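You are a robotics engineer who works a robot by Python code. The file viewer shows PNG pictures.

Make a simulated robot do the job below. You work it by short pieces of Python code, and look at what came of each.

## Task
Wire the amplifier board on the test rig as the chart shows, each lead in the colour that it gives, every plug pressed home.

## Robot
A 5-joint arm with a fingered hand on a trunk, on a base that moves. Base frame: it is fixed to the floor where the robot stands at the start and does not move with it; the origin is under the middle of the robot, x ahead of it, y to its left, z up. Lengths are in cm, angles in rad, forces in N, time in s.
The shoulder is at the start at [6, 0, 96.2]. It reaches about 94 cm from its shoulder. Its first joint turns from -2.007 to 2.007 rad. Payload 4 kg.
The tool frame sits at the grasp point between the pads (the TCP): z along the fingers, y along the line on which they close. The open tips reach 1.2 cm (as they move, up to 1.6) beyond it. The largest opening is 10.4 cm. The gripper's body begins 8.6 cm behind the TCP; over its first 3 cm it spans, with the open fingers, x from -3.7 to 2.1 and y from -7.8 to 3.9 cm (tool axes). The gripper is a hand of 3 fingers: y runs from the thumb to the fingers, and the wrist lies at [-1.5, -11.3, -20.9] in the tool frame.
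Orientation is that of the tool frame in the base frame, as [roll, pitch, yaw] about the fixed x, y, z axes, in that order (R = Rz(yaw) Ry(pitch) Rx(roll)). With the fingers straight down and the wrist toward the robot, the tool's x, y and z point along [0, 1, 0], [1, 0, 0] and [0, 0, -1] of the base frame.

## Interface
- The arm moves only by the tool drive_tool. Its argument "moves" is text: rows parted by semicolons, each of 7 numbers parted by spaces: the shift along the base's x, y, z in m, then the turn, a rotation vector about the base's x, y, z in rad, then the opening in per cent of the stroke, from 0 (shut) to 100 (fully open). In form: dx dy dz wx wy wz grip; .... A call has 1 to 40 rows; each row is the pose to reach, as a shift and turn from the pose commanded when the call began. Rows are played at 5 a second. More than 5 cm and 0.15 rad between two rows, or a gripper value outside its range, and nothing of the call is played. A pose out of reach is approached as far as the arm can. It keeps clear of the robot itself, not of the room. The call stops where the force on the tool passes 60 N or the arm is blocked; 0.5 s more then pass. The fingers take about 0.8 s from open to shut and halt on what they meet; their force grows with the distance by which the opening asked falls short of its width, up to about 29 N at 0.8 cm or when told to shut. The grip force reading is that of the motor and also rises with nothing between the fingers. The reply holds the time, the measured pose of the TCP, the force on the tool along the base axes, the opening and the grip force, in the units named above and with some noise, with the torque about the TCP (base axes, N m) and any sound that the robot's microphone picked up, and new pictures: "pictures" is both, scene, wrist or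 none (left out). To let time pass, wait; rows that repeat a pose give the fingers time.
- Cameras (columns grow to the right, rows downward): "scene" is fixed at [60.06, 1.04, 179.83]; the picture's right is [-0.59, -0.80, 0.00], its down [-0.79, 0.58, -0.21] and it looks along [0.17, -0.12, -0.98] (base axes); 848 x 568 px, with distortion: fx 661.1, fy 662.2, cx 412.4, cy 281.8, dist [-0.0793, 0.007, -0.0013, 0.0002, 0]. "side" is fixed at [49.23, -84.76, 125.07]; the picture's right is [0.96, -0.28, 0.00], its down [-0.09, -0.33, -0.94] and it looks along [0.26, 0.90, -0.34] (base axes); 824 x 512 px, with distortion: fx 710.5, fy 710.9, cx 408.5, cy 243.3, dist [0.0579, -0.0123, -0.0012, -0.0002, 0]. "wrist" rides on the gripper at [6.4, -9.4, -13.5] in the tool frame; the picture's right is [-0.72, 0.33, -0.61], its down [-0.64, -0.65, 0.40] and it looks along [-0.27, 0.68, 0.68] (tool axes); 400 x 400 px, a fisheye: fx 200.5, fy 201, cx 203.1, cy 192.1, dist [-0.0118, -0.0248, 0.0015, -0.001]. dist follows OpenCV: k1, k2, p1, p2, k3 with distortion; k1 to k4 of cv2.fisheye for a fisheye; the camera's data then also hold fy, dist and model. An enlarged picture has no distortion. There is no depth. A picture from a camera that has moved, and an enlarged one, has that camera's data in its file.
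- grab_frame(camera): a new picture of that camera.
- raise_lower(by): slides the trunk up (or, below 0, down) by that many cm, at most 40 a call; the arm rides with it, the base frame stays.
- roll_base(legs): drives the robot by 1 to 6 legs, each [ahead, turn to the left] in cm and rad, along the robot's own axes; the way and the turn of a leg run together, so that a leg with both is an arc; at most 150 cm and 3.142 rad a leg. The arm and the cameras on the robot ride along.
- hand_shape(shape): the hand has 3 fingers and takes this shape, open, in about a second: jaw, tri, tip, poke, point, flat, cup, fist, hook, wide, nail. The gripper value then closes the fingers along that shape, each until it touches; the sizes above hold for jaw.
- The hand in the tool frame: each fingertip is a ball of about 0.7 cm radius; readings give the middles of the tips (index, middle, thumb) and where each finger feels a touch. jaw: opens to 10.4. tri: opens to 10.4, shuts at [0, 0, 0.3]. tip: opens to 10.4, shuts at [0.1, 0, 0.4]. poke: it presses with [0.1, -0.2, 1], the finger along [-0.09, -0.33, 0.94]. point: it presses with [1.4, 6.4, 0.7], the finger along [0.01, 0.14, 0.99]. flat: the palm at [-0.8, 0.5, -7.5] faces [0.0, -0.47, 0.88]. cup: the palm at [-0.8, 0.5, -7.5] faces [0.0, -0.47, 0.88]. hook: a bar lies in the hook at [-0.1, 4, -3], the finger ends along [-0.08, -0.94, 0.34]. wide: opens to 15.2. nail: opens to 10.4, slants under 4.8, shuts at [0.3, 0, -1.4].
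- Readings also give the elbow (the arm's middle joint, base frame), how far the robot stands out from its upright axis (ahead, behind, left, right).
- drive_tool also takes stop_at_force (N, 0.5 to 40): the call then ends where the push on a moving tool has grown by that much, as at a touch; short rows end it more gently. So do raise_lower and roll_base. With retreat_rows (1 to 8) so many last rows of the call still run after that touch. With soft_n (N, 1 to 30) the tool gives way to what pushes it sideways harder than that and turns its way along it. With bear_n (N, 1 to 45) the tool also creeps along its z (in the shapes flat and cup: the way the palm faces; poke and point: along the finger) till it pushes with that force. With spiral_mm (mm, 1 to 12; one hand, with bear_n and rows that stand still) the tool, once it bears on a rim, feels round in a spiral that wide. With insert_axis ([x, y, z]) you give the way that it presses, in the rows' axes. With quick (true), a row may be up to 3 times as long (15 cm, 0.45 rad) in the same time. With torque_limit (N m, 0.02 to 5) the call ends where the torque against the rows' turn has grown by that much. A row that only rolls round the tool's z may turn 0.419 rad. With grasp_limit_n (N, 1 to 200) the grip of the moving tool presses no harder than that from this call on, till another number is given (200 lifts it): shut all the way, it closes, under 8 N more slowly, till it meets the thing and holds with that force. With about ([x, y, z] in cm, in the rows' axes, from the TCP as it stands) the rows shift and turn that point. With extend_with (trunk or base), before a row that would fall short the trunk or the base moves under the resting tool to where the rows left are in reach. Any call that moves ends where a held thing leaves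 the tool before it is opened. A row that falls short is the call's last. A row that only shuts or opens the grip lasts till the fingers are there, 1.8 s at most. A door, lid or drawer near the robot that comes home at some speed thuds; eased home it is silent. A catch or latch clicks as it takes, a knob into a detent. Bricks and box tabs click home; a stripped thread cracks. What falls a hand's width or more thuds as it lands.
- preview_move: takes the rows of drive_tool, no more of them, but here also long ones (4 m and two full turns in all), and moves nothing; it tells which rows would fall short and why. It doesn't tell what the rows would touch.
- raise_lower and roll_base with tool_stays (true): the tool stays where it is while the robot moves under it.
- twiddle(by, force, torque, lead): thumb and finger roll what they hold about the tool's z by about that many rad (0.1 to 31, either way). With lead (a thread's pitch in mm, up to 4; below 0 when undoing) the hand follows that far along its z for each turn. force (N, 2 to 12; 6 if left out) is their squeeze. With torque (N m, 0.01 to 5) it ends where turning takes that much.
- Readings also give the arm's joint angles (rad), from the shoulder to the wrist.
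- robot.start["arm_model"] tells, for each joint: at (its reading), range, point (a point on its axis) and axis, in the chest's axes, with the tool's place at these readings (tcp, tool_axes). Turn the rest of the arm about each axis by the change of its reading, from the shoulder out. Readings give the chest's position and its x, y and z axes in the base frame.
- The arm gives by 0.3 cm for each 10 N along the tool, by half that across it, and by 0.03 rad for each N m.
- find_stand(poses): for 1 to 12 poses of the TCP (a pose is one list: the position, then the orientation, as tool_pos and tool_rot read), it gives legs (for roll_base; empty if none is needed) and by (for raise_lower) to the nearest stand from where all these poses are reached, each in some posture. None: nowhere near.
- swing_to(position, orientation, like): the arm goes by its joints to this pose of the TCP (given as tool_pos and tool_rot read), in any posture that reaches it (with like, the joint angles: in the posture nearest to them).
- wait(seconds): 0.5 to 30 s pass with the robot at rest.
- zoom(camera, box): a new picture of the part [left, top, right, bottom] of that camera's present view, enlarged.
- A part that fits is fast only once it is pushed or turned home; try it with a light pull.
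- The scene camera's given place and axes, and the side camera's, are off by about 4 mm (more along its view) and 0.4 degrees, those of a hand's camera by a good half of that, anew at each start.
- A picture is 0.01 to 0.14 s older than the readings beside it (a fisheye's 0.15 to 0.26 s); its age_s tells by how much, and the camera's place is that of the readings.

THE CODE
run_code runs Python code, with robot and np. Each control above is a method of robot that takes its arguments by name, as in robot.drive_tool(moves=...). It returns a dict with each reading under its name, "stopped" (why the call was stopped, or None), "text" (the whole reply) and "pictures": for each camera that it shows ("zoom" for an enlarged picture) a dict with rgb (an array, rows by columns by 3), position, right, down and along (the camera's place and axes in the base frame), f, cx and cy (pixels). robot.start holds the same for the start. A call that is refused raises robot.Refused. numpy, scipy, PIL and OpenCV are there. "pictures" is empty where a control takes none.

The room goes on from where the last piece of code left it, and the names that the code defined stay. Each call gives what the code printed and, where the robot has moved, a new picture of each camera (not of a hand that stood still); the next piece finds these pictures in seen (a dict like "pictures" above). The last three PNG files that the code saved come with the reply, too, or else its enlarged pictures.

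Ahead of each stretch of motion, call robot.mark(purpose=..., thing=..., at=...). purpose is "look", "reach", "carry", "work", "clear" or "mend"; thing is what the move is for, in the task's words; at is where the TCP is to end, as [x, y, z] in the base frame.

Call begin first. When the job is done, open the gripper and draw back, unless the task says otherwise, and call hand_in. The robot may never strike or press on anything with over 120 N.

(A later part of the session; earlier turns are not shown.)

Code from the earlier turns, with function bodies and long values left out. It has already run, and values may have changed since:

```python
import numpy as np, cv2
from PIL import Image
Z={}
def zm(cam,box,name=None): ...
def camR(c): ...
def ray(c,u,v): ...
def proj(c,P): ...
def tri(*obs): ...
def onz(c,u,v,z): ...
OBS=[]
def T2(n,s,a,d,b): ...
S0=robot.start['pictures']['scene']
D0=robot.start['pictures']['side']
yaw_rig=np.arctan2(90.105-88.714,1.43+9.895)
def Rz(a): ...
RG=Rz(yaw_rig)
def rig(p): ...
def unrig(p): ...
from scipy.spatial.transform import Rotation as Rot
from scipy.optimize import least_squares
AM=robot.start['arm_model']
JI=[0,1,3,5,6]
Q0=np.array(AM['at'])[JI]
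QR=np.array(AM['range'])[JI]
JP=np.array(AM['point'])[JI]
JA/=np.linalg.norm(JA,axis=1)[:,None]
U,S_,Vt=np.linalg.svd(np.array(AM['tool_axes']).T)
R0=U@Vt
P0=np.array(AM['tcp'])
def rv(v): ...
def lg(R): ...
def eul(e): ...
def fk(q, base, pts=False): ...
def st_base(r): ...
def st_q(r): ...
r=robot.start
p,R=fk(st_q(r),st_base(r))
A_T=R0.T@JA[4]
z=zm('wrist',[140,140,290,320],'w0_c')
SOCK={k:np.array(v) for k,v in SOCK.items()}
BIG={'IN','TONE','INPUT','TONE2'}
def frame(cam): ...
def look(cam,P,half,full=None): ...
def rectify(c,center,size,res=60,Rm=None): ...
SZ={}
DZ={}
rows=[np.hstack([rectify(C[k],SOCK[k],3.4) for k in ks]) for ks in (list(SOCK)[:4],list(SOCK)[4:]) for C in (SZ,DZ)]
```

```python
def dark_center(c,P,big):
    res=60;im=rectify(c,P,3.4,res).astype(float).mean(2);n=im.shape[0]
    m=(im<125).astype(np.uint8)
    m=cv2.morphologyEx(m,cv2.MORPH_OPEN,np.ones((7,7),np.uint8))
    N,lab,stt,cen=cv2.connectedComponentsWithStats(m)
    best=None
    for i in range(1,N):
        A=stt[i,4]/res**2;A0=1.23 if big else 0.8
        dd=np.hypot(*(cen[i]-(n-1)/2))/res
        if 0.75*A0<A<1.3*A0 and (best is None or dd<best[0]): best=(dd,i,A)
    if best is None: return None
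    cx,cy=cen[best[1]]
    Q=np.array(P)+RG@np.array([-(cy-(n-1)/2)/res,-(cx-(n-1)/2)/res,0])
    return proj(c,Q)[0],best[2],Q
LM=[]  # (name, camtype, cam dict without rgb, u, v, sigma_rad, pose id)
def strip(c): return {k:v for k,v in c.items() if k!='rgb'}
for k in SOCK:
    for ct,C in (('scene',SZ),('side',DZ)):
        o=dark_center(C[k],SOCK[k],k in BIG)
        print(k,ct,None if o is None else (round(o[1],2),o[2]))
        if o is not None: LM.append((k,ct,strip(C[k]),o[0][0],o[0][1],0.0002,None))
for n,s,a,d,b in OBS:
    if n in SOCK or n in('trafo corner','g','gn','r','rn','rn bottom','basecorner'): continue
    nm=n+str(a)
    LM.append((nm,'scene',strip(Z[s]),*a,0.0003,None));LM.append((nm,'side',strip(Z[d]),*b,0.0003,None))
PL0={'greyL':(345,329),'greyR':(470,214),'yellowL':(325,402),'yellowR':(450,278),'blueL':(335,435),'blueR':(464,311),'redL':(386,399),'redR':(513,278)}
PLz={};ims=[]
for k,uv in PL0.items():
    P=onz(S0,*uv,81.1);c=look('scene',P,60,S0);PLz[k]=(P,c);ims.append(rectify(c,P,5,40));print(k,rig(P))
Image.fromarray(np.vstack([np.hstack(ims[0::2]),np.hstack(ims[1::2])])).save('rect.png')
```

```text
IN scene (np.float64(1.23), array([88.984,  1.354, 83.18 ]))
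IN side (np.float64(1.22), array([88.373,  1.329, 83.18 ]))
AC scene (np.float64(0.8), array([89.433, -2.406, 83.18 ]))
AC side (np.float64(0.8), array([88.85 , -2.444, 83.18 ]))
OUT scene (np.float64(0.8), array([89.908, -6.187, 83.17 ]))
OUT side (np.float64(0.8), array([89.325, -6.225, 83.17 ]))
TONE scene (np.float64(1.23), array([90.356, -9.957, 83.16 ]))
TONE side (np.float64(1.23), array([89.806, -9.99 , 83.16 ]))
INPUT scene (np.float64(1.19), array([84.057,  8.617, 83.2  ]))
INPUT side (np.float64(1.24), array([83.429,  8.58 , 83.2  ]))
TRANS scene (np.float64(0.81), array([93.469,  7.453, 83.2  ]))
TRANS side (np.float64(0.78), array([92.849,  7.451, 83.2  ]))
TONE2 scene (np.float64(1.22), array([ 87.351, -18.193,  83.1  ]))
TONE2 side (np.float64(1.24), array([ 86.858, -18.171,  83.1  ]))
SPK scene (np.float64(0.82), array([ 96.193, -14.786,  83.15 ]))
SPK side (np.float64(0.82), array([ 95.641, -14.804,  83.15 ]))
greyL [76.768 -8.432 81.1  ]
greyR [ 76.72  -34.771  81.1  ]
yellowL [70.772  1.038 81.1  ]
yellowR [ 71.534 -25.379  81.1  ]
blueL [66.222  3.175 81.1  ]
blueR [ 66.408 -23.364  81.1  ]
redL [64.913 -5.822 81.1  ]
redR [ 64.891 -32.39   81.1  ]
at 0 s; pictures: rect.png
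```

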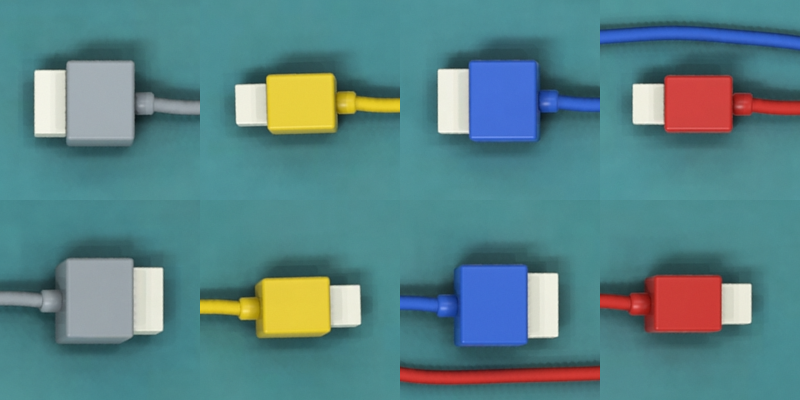

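```python
def Rtool_rig(y,z):
    y=np.array(y,float);z=np.array(z,float);z/=np.linalg.norm(z);y=y-z*(y@z);y/=np.linalg.norm(y)
    return RG@np.c_[np.cross(y,z),y,z]
def e_of(R): return Rot.from_matrix(R).as_euler('xyz')
def apply_legs(b,legs):
    x,y,h=b[:3]
    for s,t in legs:
        if abs(t)<1e-6: x+=s*np.cos(h);y+=s*np.sin(h)
        else:
            r=s/t;x+=r*(np.sin(h+t)-np.sin(h));y-=r*(np.cos(h+t)-np.cos(h))
        h+=t
    return np.array([x,y,h])
Rd=Rtool_rig([1,0,0],[0,0,-1])
for xr in [95,105,110,115,120,125,130,135]:
    p=unrig([xr,0,125])
    try:
        a=robot.find_stand(poses=[list(p)+list(e_of(Rd))])
        L=a.get('legs');print(xr,a['text'][:200])
        if L: b=apply_legs([0,0,0],L);print('   ->',rig([b[0],b[1],0]),np.degrees(b[2]-yaw_rig))
    except robot.Refused as e: print(xr,e)
```

```text
95 legs: [[30.0, 0.0], [0.0, 0.262]]
by: 20.0
   -> [29.776 -3.657  0.   ] 8.009177400971437
105 legs: [[0.0, 0.166], [45.62, 0.0], [0.0, -0.428]]
by: 20.0
   -> [45.576  1.997  0.   ] -22.013811063883704
110 legs: [[0.0, 0.124], [60.47, 0.0], [0.0, -0.124]]
by: 10.0
   -> [60.47   0.108  0.   ] -7.002316831456132
115 legs: [[0.0, 0.124], [60.47, 0.0], [0.0, -0.124]]
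by: 10.0
   -> [60.47   0.108  0.   ] -7.002316831456132
120 legs: [[0.0, 0.124], [60.47, 0.0], [0.0, -0.124]]
by: 20.0
   -> [60.47   0.108  0.   ] -7.002316831456132
125 legs: [[0.0, 0.124], [60.47, 0.0], [0.0, -0.124]]
by: 20.0
   -> [60.47   0.108  0.   ] -7.002316831456132
130 legs: [[0.0, 0.124], [60.47, 0.0], [0.0, -0.124]]
by: 30.0
   -> [60.47   0.108  0.   ] -7.002316831456132
135 legs: [[0.0, 0.124], [60.47, 0.0], [0.0, -0.124]]
by: 50.0
   -> [60.47   0.108  0.   ] -7.002316831456132
at 0 s; pictures: scene, wrist, side
```

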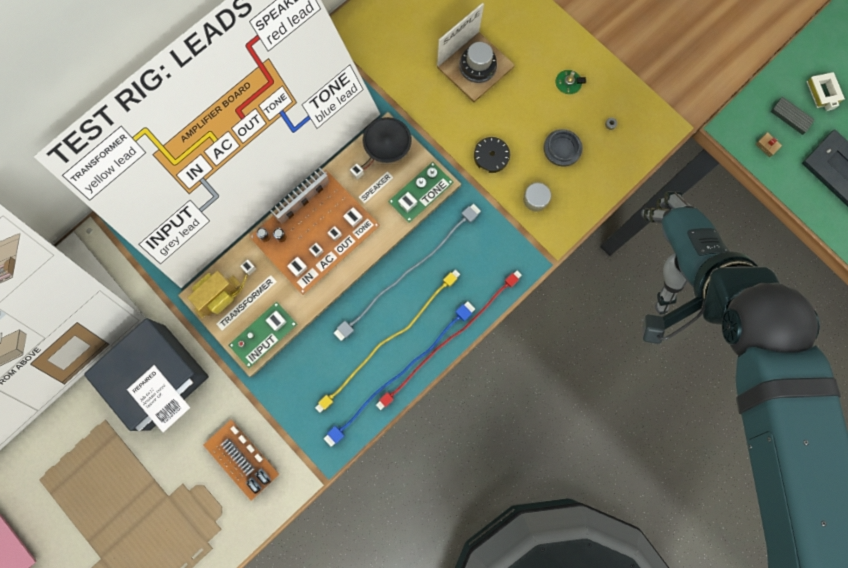

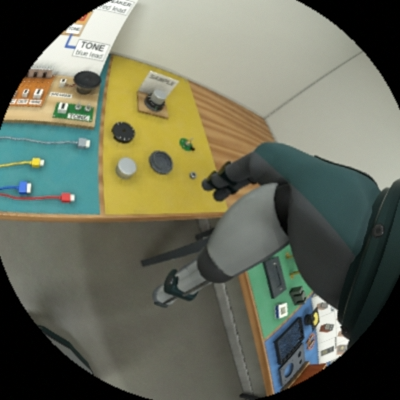

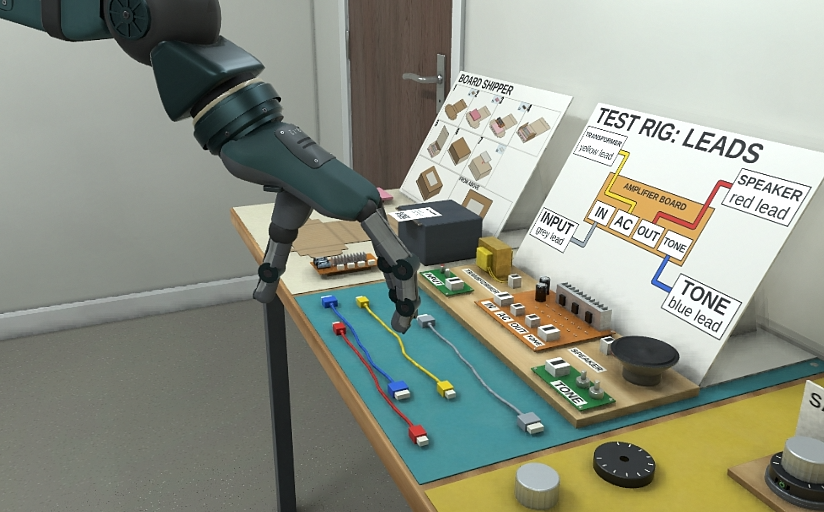

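```python
robot.mark(purpose='reach',thing='grey lead, left plug',at=[float(v) for v in PLz['greyL'][0]])
r=robot.hand_shape(shape='tip');print(r['text'])
D1=frame('side');S1=frame('scene')
zm('side',[230,150,450,345]);zm('wrist',[140,130,290,320])
```

```text
t: 0.9
tool_pos: [57.69, -34.92, 101.96]
tool_rot: [3.141, 0.009, 0.965]
force: [-0.8, 0.1, 0.6]
torque: [0.0, -0.01, 0.02]
width: 10.3
gripper_force: 0.0
shape: tip
fingertips: [[0.11, 5.8, 0.35], [-0.93, -0.29, -4.17], [0.06, -5.92, 0.15]]
joint angles: [0.618, 0.363, 0.0, 1.417, 0.0, 0.716, -0.014]
elbow: [18.54, -9.13, 126.91]
trunk travel left (down, up): [-47.5, 51.5]
robot x, y, heading: [0.06, 0.17, -0.001]
stands out: [63.6, 28.6, 32.6, 39.3]
chest position: [0.01, 0.01, 96.07]
chest axes: [[1.0, 0.0, 0.0], [0.0, 1.0, 0.0], [0.0, 0.0, 1.0]]
at 1 s; pictures: scene, wrist, side, 065_zoom.png, 066_zoom.png
```

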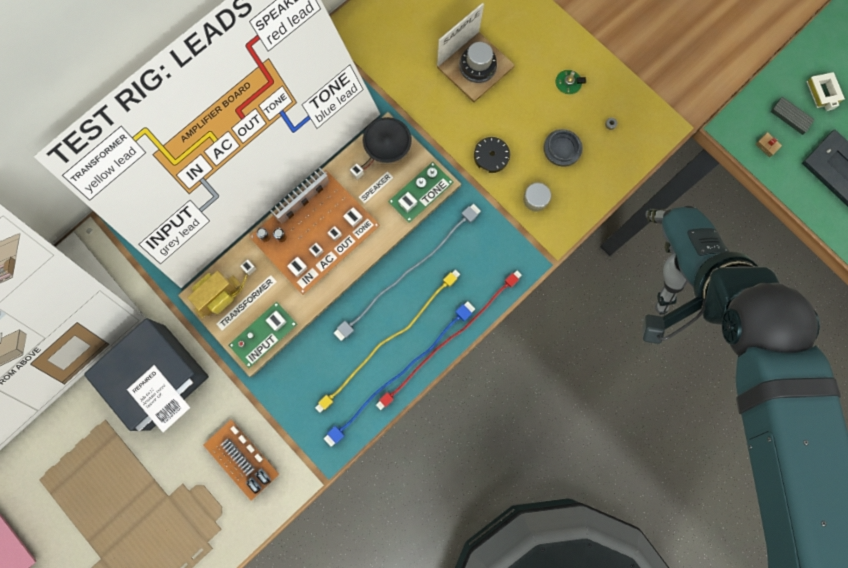

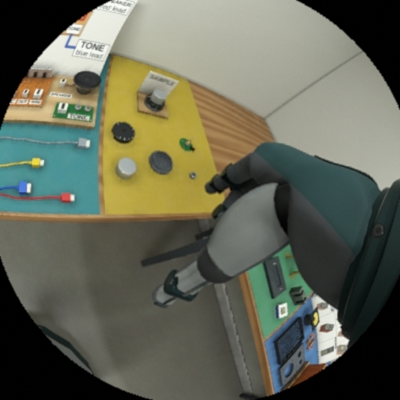

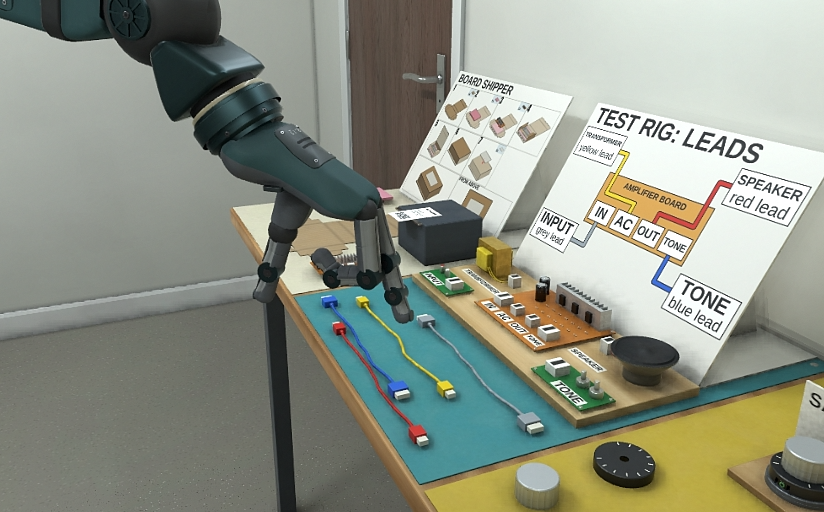

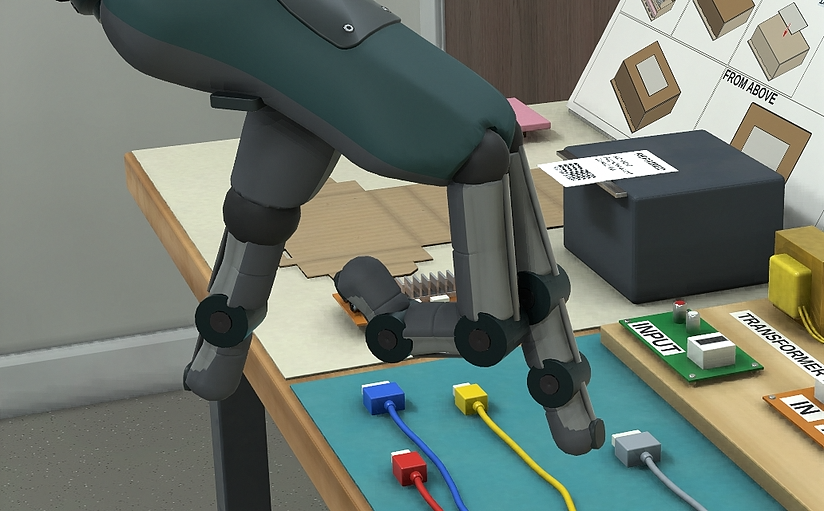

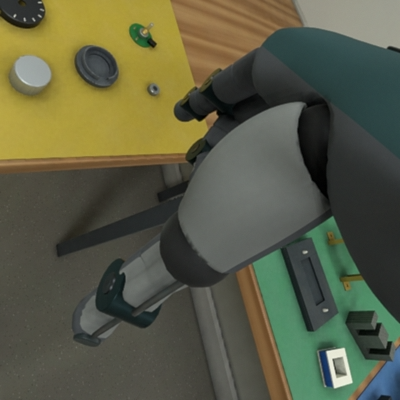

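```python
W_T=R0.T@(JP[3]-P0)
ZM=79.9
def G(al,s):
    y=np.array([s,0,0.]);z=np.array([0,np.cos(al),-np.sin(al)]);return np.c_[np.cross(y,z),y,z]
def Rflat(nu):  # nu: nose azimuth in the rig frame
    return RG@Rz(nu-np.pi/2)
def Rins(s): return RG@np.c_[[s,0,0],[0,0,-1],[0,s,0]].astype(float)
def standline(p,R):
    W=p+R@W_T;a=R@A_T;return W,np.arctan2(a[1],a[0]),np.arcsin(-a[2])
def wrap(a): return (a+np.pi)%(2*np.pi)-np.pi
def ik(p,R,base,q0,wr=10.):
    def f(q):
        pp,RR=fk(q,base);return np.r_[(pp-p)*5,lg(RR@R.T)*wr]
    lo,hi=QR[:,0],QR[:,1]
    s=least_squares(f,np.clip(q0,lo+1e-4,hi-1e-4),bounds=(lo,hi))
    pp,RR=fk(s.x,base);return s.x,np.linalg.norm(pp-p),lg(RR@R.T)
def ik_multi(p,R,base):
    best=None
    az=np.arctan2(p[1]-base[1],p[0]-base[0]);j1=-wrap(az-base[2])
    for q6 in (0,1.5):
        for q7 in (-2.2,-1,1,2.2):
            o=ik(p,R,base,np.array([j1,0.7,1.3,q6,q7]))
            c=o[1]+10*np.linalg.norm(o[2])
            if best is None or c<best[0]-1e-4: best=(c,o)
    return best[1]
def stand(p,R,d,rel,cz=96.07,rev=False):
    # d: shoulder to wrist, level; rel: arm azimuth relative to the heading
    W,az,_=standline(p,R)
    if rev: az=wrap(az+np.pi)
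    sh=W[:2]-d*np.array([np.cos(az),np.sin(az)]);h=az-rel
    return np.r_[sh-6*np.array([np.cos(h),np.sin(h)]),h,cz]
def brig(b): q=rig([b[0],b[1],0]);return np.round([q[0],q[1],np.degrees(wrap(b[2]-yaw_rig)),b[3]],1)
d2r=np.pi/180
PP={k:np.r_[v[0][:2],80.6] for k,v in PLz.items()}
for al in (40,45,50):
  print('alpha',al)
  for k,s,nu in [('greyL',1,90),('yellowL',1,90),('blueL',1,90),('redL',1,90)]:
    R=Rflat(nu*d2r)@G(al*d2r,s);print(' ',k,[tuple(brig(stand(PP[k],R,d,105*d2r))[:3]) for d in (30,40)])
  for k,s in [('IN',1),('AC',1),('OUT',1),('TONE',1),('TONE2',1),('SPK',1),('INPUT',-1),('TRANS',-1)]:
    R=Rins(s)@G(al*d2r,s);print(' ',k,[list(map(float,brig(stand(SOCK[k]+[0,0,.8],R,d,(105 if s<0 else 70)*d2r))[:3])) for d in (45,55,65)])
```

```text
alpha 40
  greyL [(np.float64(41.3), np.float64(-41.6), np.float64(-59.5)), (np.float64(34.3), np.float64(-48.8), np.float64(-59.5))]
  yellowL [(np.float64(35.3), np.float64(-32.2), np.float64(-59.5)), (np.float64(28.3), np.float64(-39.3), np.float64(-59.5))]
  blueL [(np.float64(30.8), np.float64(-30.0), np.float64(-59.5)), (np.float64(23.8), np.float64(-37.2), np.float64(-59.5))]
  redL [(np.float64(29.5), np.float64(-39.0), np.float64(-59.5)), (np.float64(22.5), np.float64(-46.2), np.float64(-59.5))]
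  IN [[44.7, 37.7, -110.5], [37.1, 44.2, -110.5], [29.5, 50.7, -110.5]]
  AC [[44.7, 33.9, -110.5], [37.1, 40.4, -110.5], [29.5, 46.9, -110.5]]
  OUT [[44.7, 30.1, -110.5], [37.1, 36.6, -110.5], [29.5, 43.1, -110.5]]
  TONE [[44.7, 26.3, -110.5], [37.1, 32.8, -110.5], [29.5, 39.3, -110.5]]
  TONE2 [[40.8, 18.5, -110.5], [33.2, 25.0, -110.5], [25.6, 31.5, -110.5]]
  SPK [[50.0, 20.8, -110.5], [42.4, 27.3, -110.5], [34.8, 33.8, -110.5]]
  INPUT [[36.1, -40.1, -64.5], [28.4, -46.5, -64.5], [20.8, -53.0, -64.5]]
  TRANS [[45.2, -42.3, -64.5], [37.6, -48.8, -64.5], [30.0, -55.3, -64.5]]
alpha 45
  greyL [(np.float64(40.7), np.float64(-39.5), np.float64(-61.8)), (np.float64(33.4), np.float64(-46.4), np.float64(-61.8))]
  yellowL [(np.float64(34.7), np.float64(-30.1), np.float64(-61.8)), (np.float64(27.4), np.float64(-36.9), np.float64(-61.8))]
  blueL [(np.float64(30.2), np.float64(-27.9), np.float64(-61.8)), (np.float64(22.9), np.float64(-34.8), np.float64(-61.8))]
  redL [(np.float64(28.9), np.float64(-36.9), np.float64(-61.8)), (np.float64(21.6), np.float64(-43.8), np.float64(-61.8))]
  IN [[46.4, 40.6, -113.2], [39.1, 47.5, -113.2], [31.8, 54.3, -113.2]]
  AC [[46.4, 36.8, -113.2], [39.1, 43.7, -113.2], [31.8, 50.5, -113.2]]
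  OUT [[46.4, 33.0, -113.2], [39.1, 39.9, -113.2], [31.8, 46.7, -113.2]]
  TONE [[46.4, 29.2, -113.2], [39.1, 36.1, -113.2], [31.8, 42.9, -113.2]]
  TONE2 [[42.5, 21.5, -113.2], [35.2, 28.3, -113.2], [27.9, 35.1, -113.2]]
  SPK [[51.7, 23.7, -113.2], [44.4, 30.6, -113.2], [37.1, 37.4, -113.2]]
  INPUT [[37.2, -43.0, -61.8], [29.9, -49.9, -61.8], [22.6, -56.7, -61.8]]
  TRANS [[46.4, -45.3, -61.8], [39.1, -52.2, -61.8], [31.8, -59.0, -61.8]]
alpha 50
  greyL [(np.float64(40.0), np.float64(-37.1), np.float64(-64.5)), (np.float64(32.4), np.float64(-43.6), np.float64(-64.5))]
  yellowL [(np.float64(34.0), np.float64(-27.6), np.float64(-64.5)), (np.float64(26.4), np.float64(-34.1), np.float64(-64.5))]
  blueL [(np.float64(29.5), np.float64(-25.5), np.float64(-64.5)), (np.float64(21.9), np.float64(-32.0), np.float64(-64.5))]
  redL [(np.float64(28.2), np.float64(-34.5), np.float64(-64.5)), (np.float64(20.6), np.float64(-41.0), np.float64(-64.5))]
  IN [[47.9, 43.2, -115.5], [40.9, 50.3, -115.5], [33.9, 57.4, -115.5]]
  AC [[47.9, 39.4, -115.5], [40.9, 46.5, -115.5], [33.9, 53.6, -115.5]]
  OUT [[47.9, 35.6, -115.5], [40.9, 42.7, -115.5], [33.9, 49.8, -115.5]]
  TONE [[47.9, 31.8, -115.5], [40.9, 38.9, -115.5], [33.9, 46.0, -115.5]]
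  TONE2 [[43.9, 24.0, -115.5], [36.9, 31.1, -115.5], [29.9, 38.2, -115.5]]
  SPK [[53.1, 26.3, -115.5], [46.1, 33.4, -115.5], [39.1, 40.5, -115.5]]
  INPUT [[38.3, -45.6, -59.5], [31.3, -52.7, -59.5], [24.2, -59.8, -59.5]]
  TRANS [[47.4, -47.8, -59.5], [40.4, -55.0, -59.5], [33.4, -62.1, -59.5]]
at 1 s; pictures: none, as the robot has not moved
```

```python
from scipy.interpolate import CubicSpline, PchipInterpolator
ST={'r':r}
def cur():
    r=ST['r'];return np.array(r['tool_pos'],float),eul(r['tool_rot']),st_q(r),st_base(r)
def pr(r):
    ST['r']=r
    print('t',r['t'],'stopped',r['stopped'],'| tcp rig',rig(r['tool_pos']),'F',rig(r['force']).round(1),'tq',r.get('torque'),'w',r['width'],'gf',r['gripper_force'],'| base',brig(st_base(r)),'q',st_q(r))
    known=('t:','tool_pos','tool_rot','force:','torque:','width','gripper_force','shape','joint angles','elbow','trunk travel','robot x','chest','stands out')
    for l in r['text'].split('\n'):
        if not l.startswith(known): print('   ',l)
    return r
def pitch_of(q): return q[1]+q[2]+q[3]
def ik_pr(p,pit,q7,base,q0):
    def full(x): return np.array([x[0],x[1],x[2],pit-x[1]-x[2],q7])
    s=least_squares(lambda x:fk(full(x),base)[0]-p,q0[:3]);return full(s.x)
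def sample(fn,vmax=4.5,wmax=0.13,ease=True,N=200,nmin=2):
    ss=np.linspace(0,1,N+1);Ps=[fn(s) for s in ss]
    c=np.r_[0,np.cumsum([max(np.linalg.norm(b[0]-a[0])/vmax,np.linalg.norm(lg(b[1]@a[1].T))/wmax,1e-9) for a,b in zip(Ps,Ps[1:])])]
    n=max(nmin,int(np.ceil(c[-1]))+(2 if ease else 0))
    v=np.ones(n)
    if ease and n>=5: v[[0,-1]]=0.35;v[[1,-2]]=0.7
    elif ease and n>=3: v[[0,-1]]=0.5
    u=np.cumsum(v)/v.sum()*c[-1]
    return [fn(s) for s in np.interp(u,c,ss)]
def path_joint(qs,base,**kw):
    qs=np.array(qs);t=np.linspace(0,1,len(qs));sp=PchipInterpolator(t,qs)
    return sample(lambda s:fk(sp(s),base),**kw)
def path_cart(vias,base=None,q0=None,verbose=True,**kw):
    # vias: (p,R) or (p,pitch,q7) or (p,None): orientation blended
    p,R,q,b=cur()
    if base is None: base=b
    if q0 is not None: q=q0;p=fk(q,base)[0]
    K=[np.r_[p,pitch_of(q),q[4]]];qq=q
    for v in vias:
        if len(v)==3: K.append(np.r_[v[0],v[1],v[2]])
        elif v[1] is None: K.append(np.r_[v[0],np.nan,np.nan])
        else:
            o=ik(v[0],v[1],base,qq)
            if o[1]>0.05 or np.linalg.norm(o[2])>0.15: o=ik_multi(v[0],v[1],base)
            qq=o[0]
            if verbose: print('via',rig(v[0]),'q',qq,'err',round(o[1],2),np.degrees(rig(o[2])).round(1))
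            K.append(np.r_[v[0],pitch_of(qq),qq[4]])
    K=np.array(K);t=np.r_[0,np.cumsum(np.linalg.norm(np.diff(K[:,:3],axis=0),axis=1)+0.5)];t/=t[-1]
    ok=~np.isnan(K[:,3])
    for j in (3,4): K[:,j]=np.interp(t,t[ok],K[ok,j])
    sp=PchipInterpolator(t,K);ss=np.linspace(0,1,41);Qs=[];qq=q
    for s in ss:
        k=sp(s);qq=ik_pr(k[:3],k[3],k[4],base,qq);Qs.append(qq)
    Qs=np.array(Qs)
    if (Qs<QR[:,0]).any() or (Qs>QR[:,1]).any(): print('!! joint limit',Qs.min(0),Qs.max(0))
    qi=CubicSpline(ss,Qs);ST['qend']=Qs[-1];ST['Qs']=Qs
    return sample(lambda s:(sp(s)[:3],fk(qi(s),base)[1]),**kw)
def rows(path,grip,ref=None):
    p,R,q,b=cur()
    if ref is not None: p,R=ref
    g=np.broadcast_to(grip,(len(path),)) if np.ndim(grip)==0 else np.interp(np.linspace(0,1,len(path)),np.linspace(0,1,len(grip)),grip)
    return '; '.join(' '.join('%.5f'%v for v in np.r_[(P-p)/100,lg(Q@R.T)])+' %.1f'%gg for (P,Q),gg in zip(path,g))
def gw(w): return w/10.4*100
def legs_path(b,legs,n=20):
    out=[np.array(b[:3],float)]
    for L in legs:
        b0=out[-1]
        for f in np.linspace(0,1,n+1)[1:]: out.append(apply_legs(b0,[[L[0]*f,L[1]*f]]))
    return np.array(out)
LEGS=[np.array([55.5,-78.5]),np.array([68,53.])]
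def clear(bs):
    P=np.array([rig([b[0],b[1],0])[:2] for b in np.atleast_2d(bs)])
    return dict(main=round(float((61.9-P[:,0]).min()),1),right=round(float((P[:,1]+71.5).min()),1),legR=round(float(np.linalg.norm(P-LEGS[0],axis=1).min()),1),legL=round(float(np.linalg.norm(P-LEGS[1],axis=1).min()),1))
for uv in [(458,567),(468,543),(508,507),(571,498),(589,505),(640,531),(673,566)]:
    print([np.round(onz(S0,*uv,z)[:2],1) for z in (5,15,25)],[round(float(np.linalg.norm(onz(S0,*uv,z)[:2])),1) for z in (5,15,25)])
AL=41*d2r
Rg=Rflat(90*d2r)@G(AL,1);b1=stand(PP['greyL'],Rg,37,86*d2r);print(brig(b1),clear(b1))
def two_legs(b0,b1):
    # turn on the spot, then one arc
    d=b1[:2]-b0[:2];chi=np.arctan2(d[1],d[0]);t=2*wrap(b1[2]-chi);L=np.linalg.norm(d)
    s=L*(t/2)/np.sin(t/2) if abs(t)>1e-6 else L
    return [[0,float(wrap(chi-t/2-b0[2]))],[float(s),float(t)]]
L1=two_legs(cur()[3],b1);print(L1,clear(legs_path(cur()[3],L1)))
qh=ik_multi(PP['greyL']+[0,0,14],Rg,b1);print(qh)
for b in legs_path(cur()[3],L1,5): print(brig(np.r_[b,96.07]),rig(fk(qh[0],np.r_[b,96.07])[0]))
path=path_joint([cur()[2],qh[0]],cur()[3]);print(len(path));print(np.array([rig(P) for P,_ in path])[::3])
print(robot.preview_move(moves=rows(path,[100,gw(4)]))['text'])
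```

```text
[array([24.4, 13.1]), array([26.4, 12.4]), array([28.5, 11.8])] [27.7, 29.2, 30.8]
[array([27.5,  7.6]), array([29.4,  7.2]), array([31.3,  6.8])] [28.6, 30.3, 32.0]
[array([28.5, -5.9]), array([30.3, -5.5]), array([32.1, -5.1])] [29.1, 30.8, 32.5]
[array([ 20.5, -20.2]), array([ 22.7, -19. ]), array([ 25. , -17.8])] [28.8, 29.6, 30.7]
[array([ 16.3, -22.8]), array([ 18.8, -21.5]), array([ 21.3, -20.1])] [28.1, 28.5, 29.3]
[array([  3.3, -29.3]), array([  6.5, -27.5]), array([  9.8, -25.8])] [29.5, 28.3, 27.6]
[array([ -8.7, -30.6]), array([ -4.8, -28.8]), array([ -0.8, -27. ])] [31.8, 29.2, 27.0]
[ 34.7 -47.5 -41.   96.1] {'main': 27.2, 'right': 24.0, 'legR': 37.3, 'legL': 105.8}
[[0, -1.0411596162806411], [59.32317827143773, 0.448569541272974]] {'main': 27.2, 'right': 24.0, 'legR': 37.3, 'legL': 86.2}
(array([-1.501,  0.152,  2.184, -0.214,  1.089]), np.float64(5.184967392469491e-06), array([0., 0., 0.]))
[ 0.   0.  -7.  96.1] [13.064 55.855 94.6  ]
[  0.    0.  -18.9  96.1] [24.327 51.95  94.6  ]
[  0.    0.  -30.9  96.1] [34.54  45.801 94.6  ]
[  0.    0.  -42.8  96.1] [43.26  37.674 94.6  ]
[  0.    0.  -54.7  96.1] [50.113 27.919 94.6  ]
[  0.    0.  -66.7  96.1] [54.8   16.959 94.6  ]
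[  5.2 -10.7 -61.5  96.1] [58.245 11.131 94.6  ]
[ 11.3 -20.8 -56.4  96.1] [62.197  5.636 94.6  ]
[ 18.3 -30.4 -51.2  96.1] [66.626  0.516 94.6  ]
[ 26.2 -39.3 -46.1  96.1] [71.496 -4.185 94.6  ]
[ 34.7 -47.5 -41.   96.1] [76.768 -8.432 94.6  ]
32
[[ 53.965 -40.52  101.693]
 [ 60.6   -30.801 100.75 ]
 [ 65.595 -18.718  99.763]
 [ 67.853  -5.835  98.843]
 [ 67.247   7.235  97.994]
 [ 63.783  19.856  97.22 ]
 [ 57.605  31.398  96.525]
 [ 48.991  41.262  95.913]
 [ 38.355  48.906  95.387]
 [ 26.236  53.88   94.95 ]
 [ 14.595  55.794  94.635]]
every row is in reach
fingertips at the last pose, as now bent (base frame): [[10.3, 61.1, 94.5], [8.3, 53.9, 96.7], [1.6, 53.3, 94.5]]
at 1 s; pictures: scene, wrist, side
```

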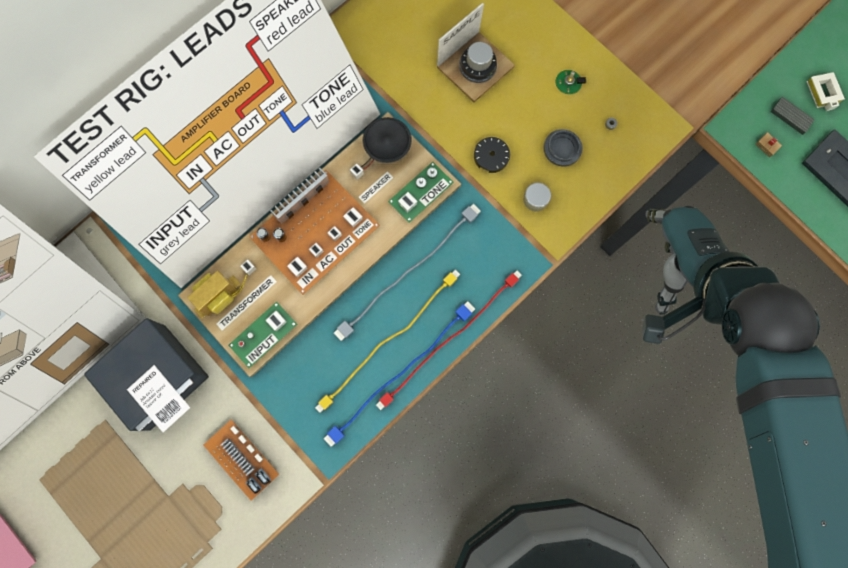

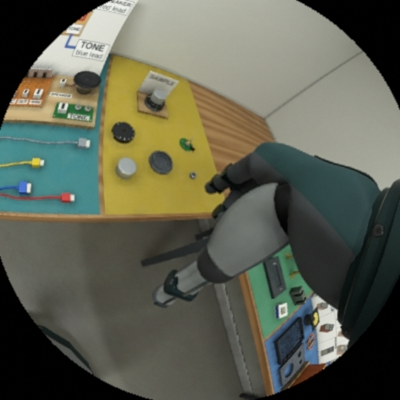

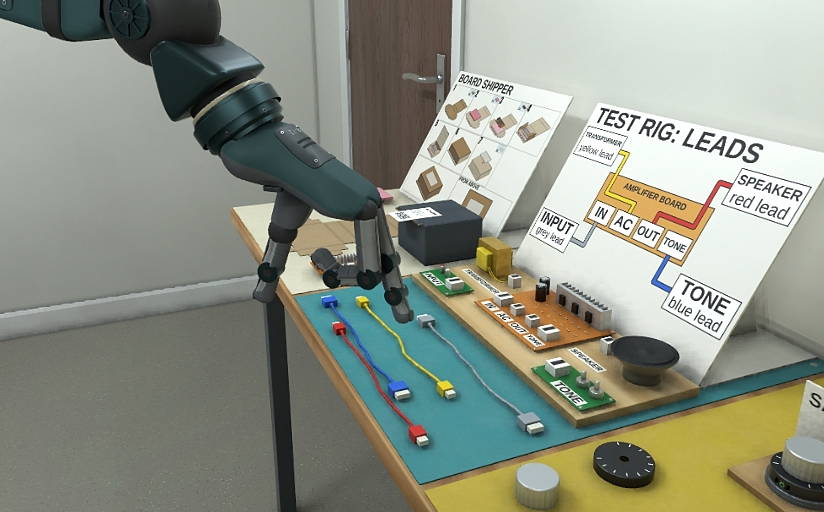

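```python
b0=cur()[3];bt=np.r_[apply_legs(b0,L1[:1]),b0[3]]
pt,Rt=fk(qh[0],bt)
qa=ik_pr(pt,pitch_of(qh[0]),qh[0][4],b0,cur()[2]);print(qa)
path=path_joint([cur()[2],qa],b0)
robot.mark(purpose='reach',thing='grey lead, left plug',at=[float(v) for v in PP['greyL']])
r=pr(robot.drive_tool(moves=rows(path,[100,gw(3.8)])))
print(cur()[0]-fk(cur()[2],cur()[3])[0],cur()[0]-pt)
r=pr(robot.roll_base(legs=[L1[0]],tool_stays=True))
```

```text
[-0.396  0.02   2.347 -0.245  1.089]
t 5.0 stopped None | tcp rig [54.811 16.753 94.41 ] F [ 0.7 -0.5  0.2] tq [-0.02, -0.01, -0.02] w 3.59 gf 0.1 | base [ 0.   0.  -7.  96.1] q [-0.394  0.026  2.354 -0.26   1.087]
    fingertips: [[-0.04, 2.64, 0.39], [-0.91, -0.39, -4.6], [0.03, -2.59, 0.25]]
    joints allow a turn about the tool's z of: [0.0, 0.0]
[ 0.071 -0.097  0.151] [ 0.036 -0.203 -0.19 ]
t 7.2 stopped None | tcp rig [54.806 16.794 94.46 ] F [ 0.   0.  -0.1] tq [0.04, -0.04, -0.05] w 3.72 gf 0.0 | base [  0.    0.  -15.7  96.1] q [-0.562  0.038  2.34  -0.26   1.096]
    fingertips: [[-0.04, 2.64, 0.39], [-0.91, -0.39, -4.6], [-0.04, -2.67, 0.23]]
    cut short: leg 1
at 7 s; pictures: scene, wrist, side
```

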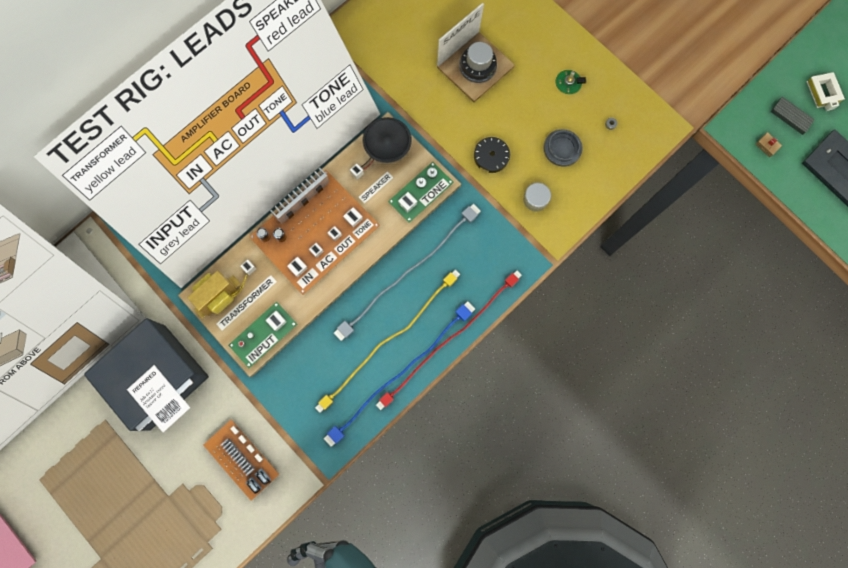

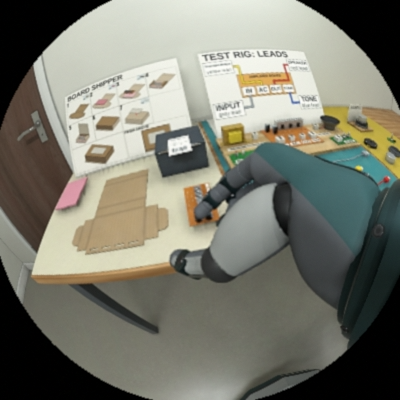

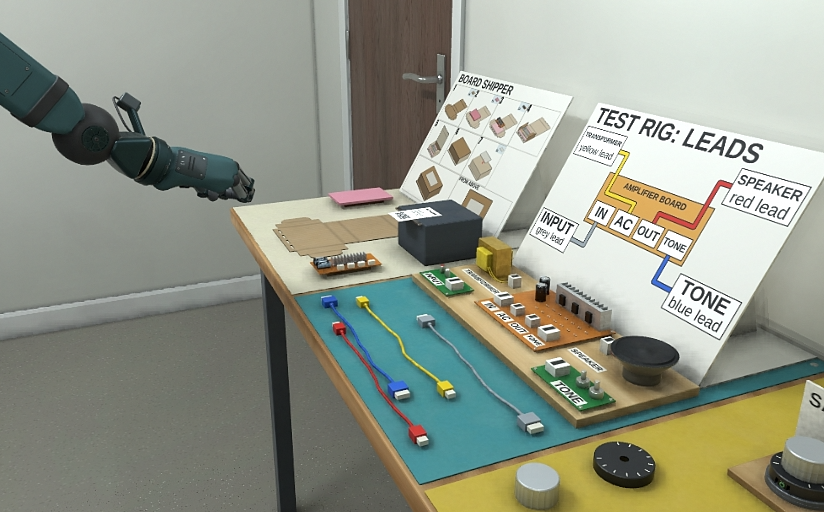

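```python
L=two_legs(cur()[3],b1);L=[L[0],[L[1][0]*0.6,L[1][1]*0.6]];print(L)
for b in legs_path(cur()[3],L,3): print(brig(np.r_[b,96.07]),rig(fk(cur()[2],np.r_[b,96.07])[0]))
r=pr(robot.roll_base(legs=L));print(r['stands out'])
```

```text
[[0, -0.8890014761016589], [35.598628915774334, 0.2692813376422675]]
[  0.    0.  -15.7  96.1] [54.766 16.864 94.325]
[  0.    0.  -32.7  96.1] [57.298  0.141 94.325]
[  0.    0.  -49.7  96.1] [ 54.837 -16.593  94.325]
[  0.    0.  -66.7  96.1] [ 47.597 -31.878  94.325]
[  5.2 -10.7 -61.5  96.1] [ 55.446 -38.155  94.325]
[ 11.3 -20.8 -56.4  96.1] [ 63.827 -43.703  94.325]
[ 18.3 -30.4 -51.2  96.1] [ 72.671 -48.477  94.325]
t 12.0 stopped None | tcp rig [ 72.832 -47.423  94.43 ] F [-0.3 -1.2 -0.5] tq [0.01, -0.01, 0.01] w 3.72 gf 0.1 | base [ 18.2 -29.7 -50.7  96.2] q [-0.562  0.037  2.34  -0.26   1.096]
    fingertips: [[-0.04, 2.64, 0.39], [-0.91, -0.39, -4.6], [-0.04, -2.67, 0.23]]
[52.6, 28.6, 33.3, 32.6]
at 12 s; pictures: scene, wrist, side
```

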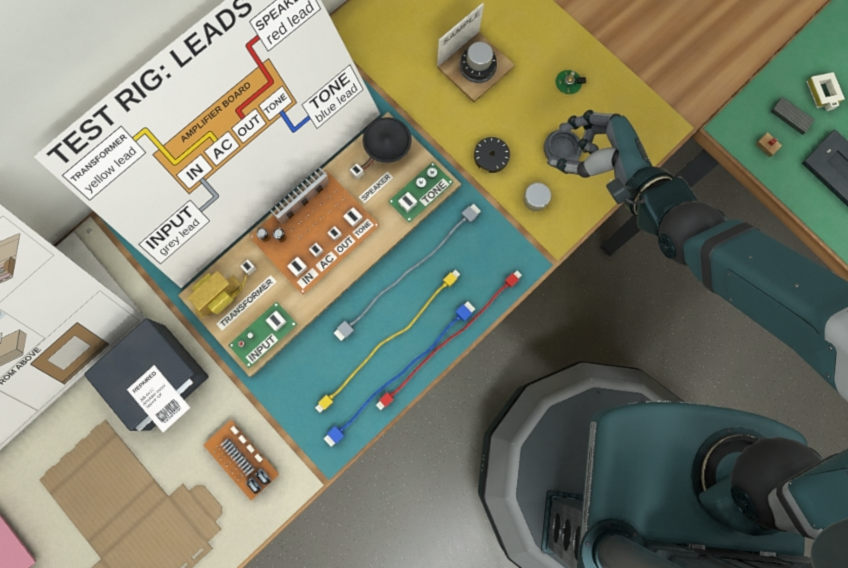

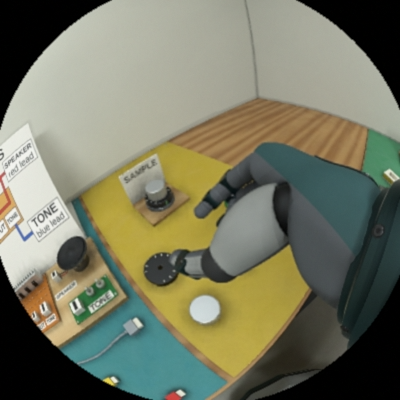

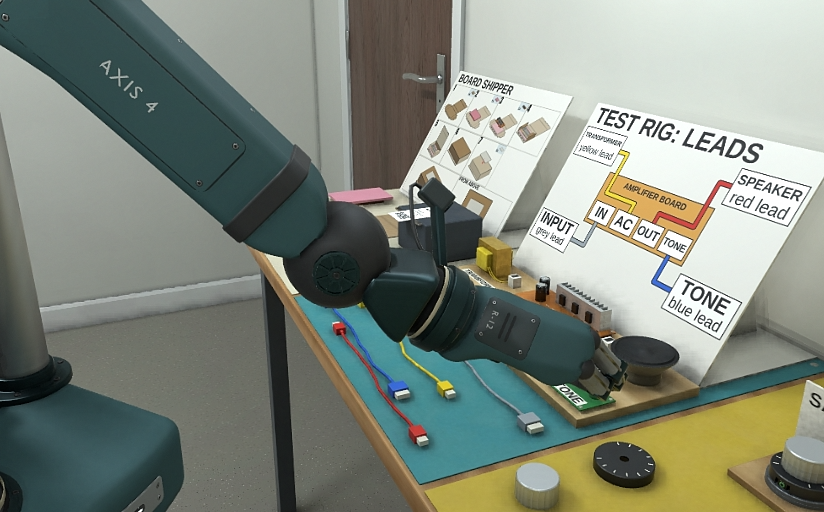

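```python
S2=frame('scene');D2=frame('side');b=cur()[3]
def inbase(P,b): return Rz(-b[2])@(np.array(P)-np.r_[b[:2],0])
for a,c in [((594,420),(172,422)),((600,410),(178,430))]:
    p,e=tri((S2,*a),(D2,*c));print(inbase(p,b),e)
for z in (76,82,86):
    print(z,[list(map(float,np.round(inbase(onz(S2,*uv,z),b)[:2],1))) for uv in [(591,422),(600,408),(640,401),(720,408),(780,424),(808,442),(583,540),(582,565),(620,545),(735,470)]])
print(inbase(onz(D2,20,378,86),b),inbase(onz(D2,20,378,82),b))
zm('scene',[470,340,848,568]);zm('side',[0,100,400,512])
```

```text
[11.237 20.838 84.146] [0.622, 0.622]
[12.752 20.094 84.156] [0.615, 0.615]
76 [[11.6, 19.5], [13.9, 18.3], [15.8, 12.1], [16.1, -0.8], [14.7, -10.7], [12.4, -15.4], [-6.1, 19.3], [-9.7, 19.1], [-6.2, 13.6], [6.9, -3.6]]
82 [[11.4, 21.1], [13.6, 20.0], [15.3, 14.1], [15.7, 2.0], [14.3, -7.3], [12.1, -11.8], [-5.2, 20.9], [-8.7, 20.7], [-5.3, 15.5], [6.9, -0.7]]
86 [[11.3, 22.2], [13.4, 21.1], [15.0, 15.4], [15.4, 3.8], [14.1, -5.1], [12.0, -9.4], [-4.7, 21.9], [-8.0, 21.8], [-4.8, 16.8], [7.0, 1.2]]
[-7.1   17.409 86.   ] [-13.93   21.492  82.   ]
at 12 s; pictures: 077_zoom.png, 078_zoom.png
```

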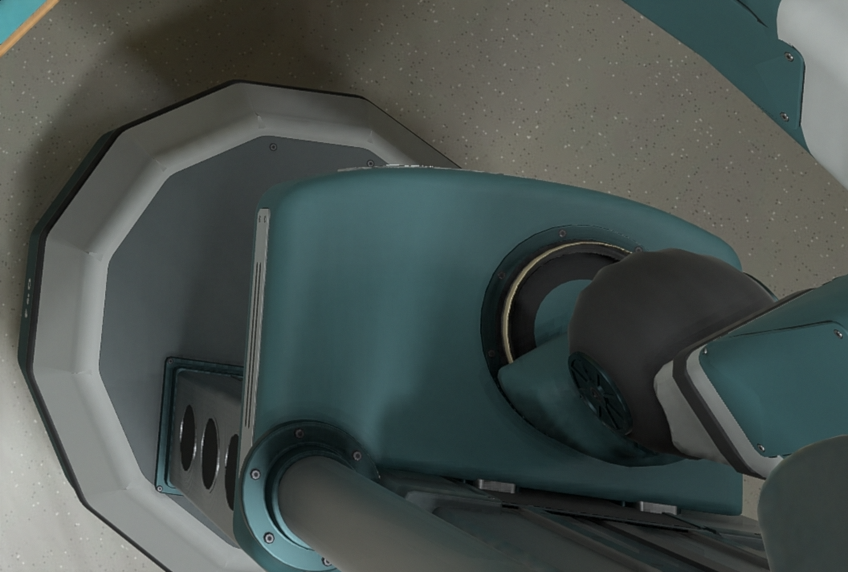

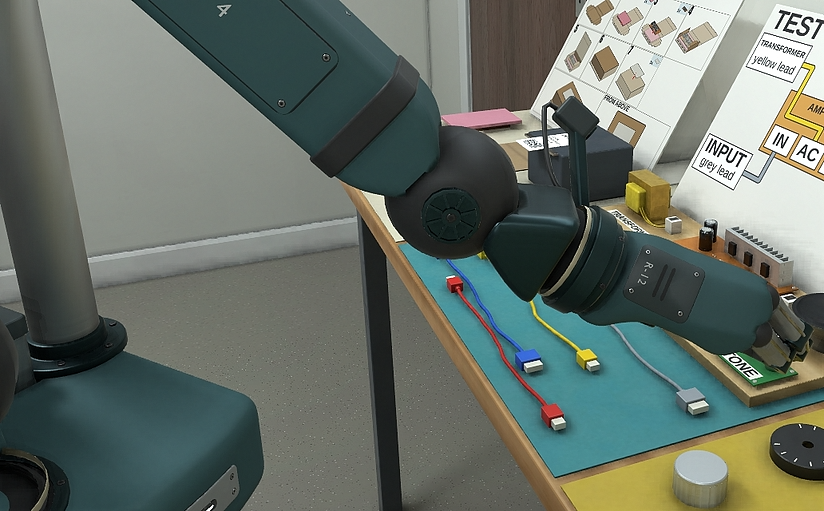

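```python
POSE=[0]
def wrist_marks(names=None,save=False):
    w=frame('wrist');POSE[0]+=1;ims=[]
    for k in (names or SOCK):
        X=camR(w)@(SOCK[k]-w['position']);ang=np.arccos(X[2]/np.linalg.norm(X))
        if ang>0.98: continue
        u,v=proj(w,SOCK[k])[0]
        if not(15<u<385 and 15<v<385): continue
        h=max(14,200*2.5/np.linalg.norm(X))
        z=look('wrist',SOCK[k],h,w)
        o=dark_center(z,SOCK[k],k in BIG);ims.append(rectify(z,SOCK[k],3.4))
        print(k,None if o is None else (round(o[1],2),rig(o[2]),rig(o[2]-SOCK[k])),'dist',round(np.linalg.norm(X),1))
        if o is not None: LM.append((k,'wrist',strip(z),o[0][0],o[0][1],0.0008,POSE[0]))
    if ims and save: Image.fromarray(np.hstack(ims)).save('rect.png')
wrist_marks()
for k,uv in [('TONE2',(291,91)),('SPK',(268,22)),('TONE',(183,25))]:
    LM.append((k,'wrist',strip(Z['w0_b']),*uv,0.002,0)); print(k,rig(onz(Z['w0_b'],*uv,83.17)-SOCK[k]))
r=pr(robot.raise_lower(by=12))
b=cur()[3]
def arc_to_line(b,p,R,d,rev=False):
    t=stand(p,R,d,0,rev=rev);sh=t[:2]+6*np.array([np.cos(t[2]),np.sin(t[2])])
    def f(x):
        e=apply_legs(b,[x]);return e[:2]+6*np.array([np.cos(e[2]),np.sin(e[2])])-sh
    v=sh-b[:2];s0=np.linalg.norm(v)*np.sign(v@[np.cos(b[2]),np.sin(b[2])])
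    x=least_squares(f,[s0,0.01]).x;return [[float(x[0]),float(x[1])]]
L=arc_to_line(b,PP['greyL'],Rg,38);e=apply_legs(b,L);print(L,brig(np.r_[e,b[3]]),clear(e),rig(fk(cur()[2],np.r_[e,b[3]])[0]))
r=pr(robot.roll_base(legs=L))
```

```text
TONE2 (np.float64(1.28), array([ 84.142, -28.234,  83.1  ]), array([-0.108,  0.35 ,  0.   ])) dist 35.3
SPK (np.float64(0.87), array([ 93.365, -25.92 ,  83.15 ]), array([-0.099,  0.383,  0.   ])) dist 42.2
TONE2 [-0.378  0.51   0.07 ]
SPK [-0.189  0.679  0.02 ]
TONE [-0.205  0.488  0.01 ]
t 14.0 stopped None | tcp rig [ 72.782 -47.336 106.37 ] F [-0.1  0.4  1.1] tq [-0.03, 0.0, -0.02] w 3.72 gf 0.0 | base [ 18.2 -29.8 -50.7 108.1] q [-0.564  0.038  2.34  -0.26   1.096]
    fingertips: [[-0.04, 2.64, 0.39], [-0.91, -0.39, -4.6], [-0.04, -2.67, 0.23]]
[[24.224077352394907, 0.09232250300467246]] [ 34.4 -47.8 -45.4 108.1] {'main': 27.5, 'right': 23.7, 'legR': 37.2, 'legL': 106.3} [ 90.289 -60.212 106.365]
t 16.1 stopped None | tcp rig [ 90.157 -60.089 106.36 ] F [ 0.1  0.7 -0.1] tq [-0.01, 0.02, 0.0] w 3.72 gf 0.0 | base [ 34.2 -47.6 -45.4 108.1] q [-0.564  0.037  2.339 -0.258  1.096]
    fingertips: [[-0.04, 2.64, 0.39], [-0.91, -0.39, -4.6], [-0.04, -2.67, 0.23]]
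at 16 s; pictures: scene, wrist, side, 080_zoom.png, 081_zoom.png
```

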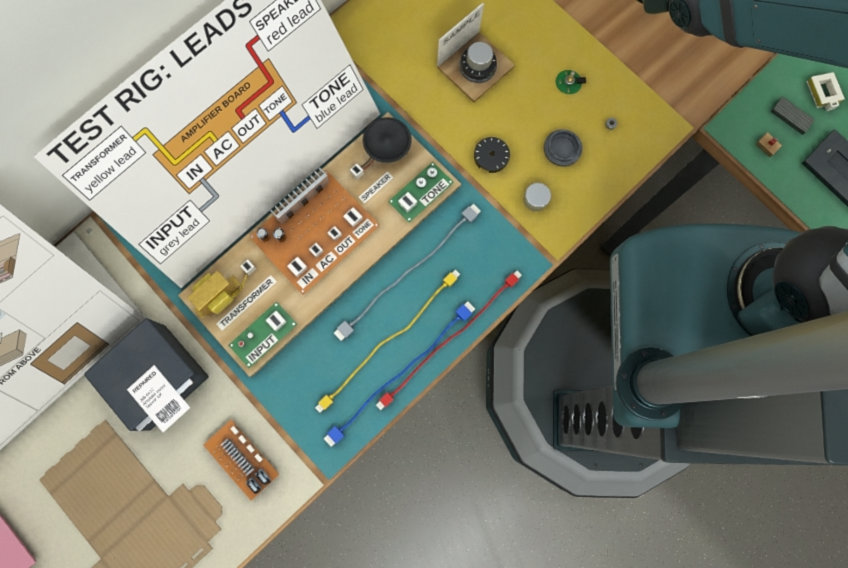

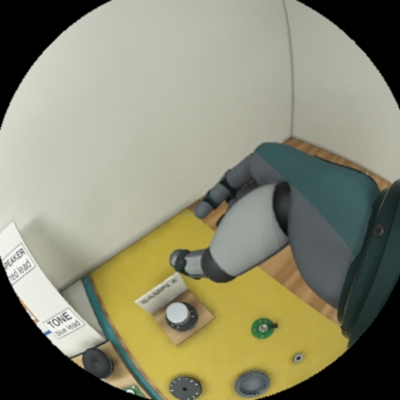

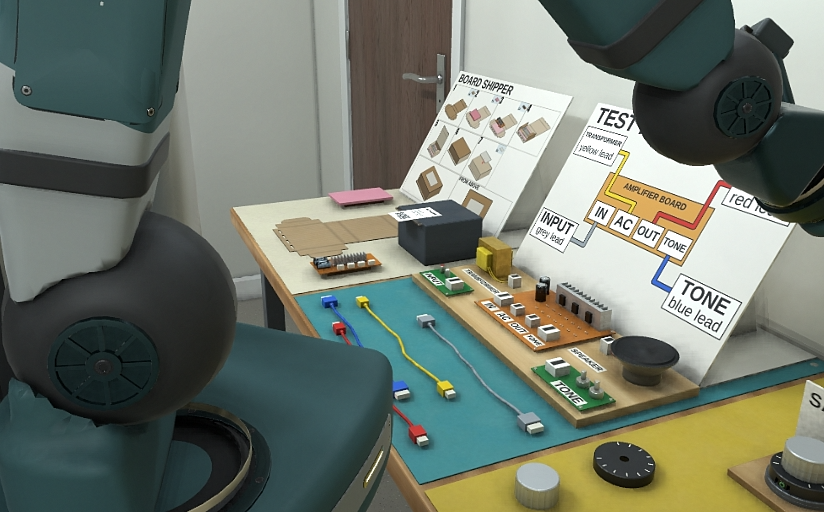

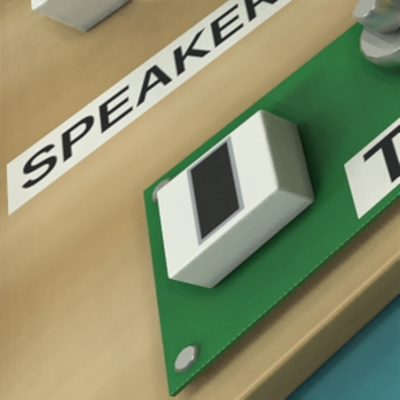

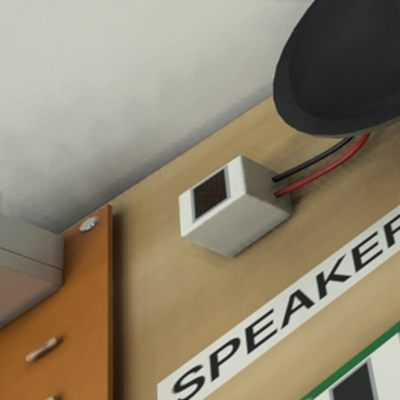

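```python
PIN=np.array([0,0,0.33])
tgt=PP['greyL']-Rg@PIN
path=path_cart([(unrig([81,-28,96]),None),(tgt+[0,0,4],Rg)]);print(len(path))
r=pr(robot.drive_tool(moves=rows(path,gw(3.8))))
print(np.degrees(rig(lg(cur()[1]@Rg.T))),rig(cur()[0]-tgt),cur()[0]-fk(cur()[2],cur()[3])[0])
wrist_marks()
w=frame('wrist');zW=look('wrist',PP['greyL'],50,w);zS=look('scene',PP['greyL']+[0,0,2],60);zD=look('side',PP['greyL']+[0,0,2],60)
```

```text
via [76.768 -8.681 84.816] q [-1.572  0.731  2.163 -0.772  1.085] err 0.0 [-0.1 -0.1 -0.3]
15
t 19.5 stopped None | tcp rig [76.932 -8.714 84.93 ] F [0.6 0.  1.1] tq [-0.02, 0.01, -0.03] w 3.72 gf 0.1 | base [ 34.2 -47.5 -45.4 108.1] q [-1.569  0.73   2.161 -0.768  1.082]
    fingertips: [[-0.04, 2.64, 0.39], [-0.91, -0.39, -4.6], [-0.04, -2.67, 0.23]]
    joints allow a turn about the tool's z of: [0.0, 0.0]
[-0.241 -0.248 -0.342] [ 0.164 -0.033  4.114] [ 0.048 -0.05   0.068]
IN None dist 26.4
AC None dist 25.9
OUT None dist 26.0
TONE None dist 26.6
INPUT (np.float64(1.31), array([83.81 , -1.387, 83.2  ]), array([-0.401,  0.274,  0.   ])) dist 26.2
TRANS (np.float64(0.83), array([93.199, -3.64 , 83.2  ]), array([-0.194,  0.299,  0.   ])) dist 32.0
TONE2 None dist 26.8
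SPK None dist 32.4
at 19 s; pictures: scene, wrist, side, 096_zoom.png, 098_zoom.png, 100_zoom.png
```

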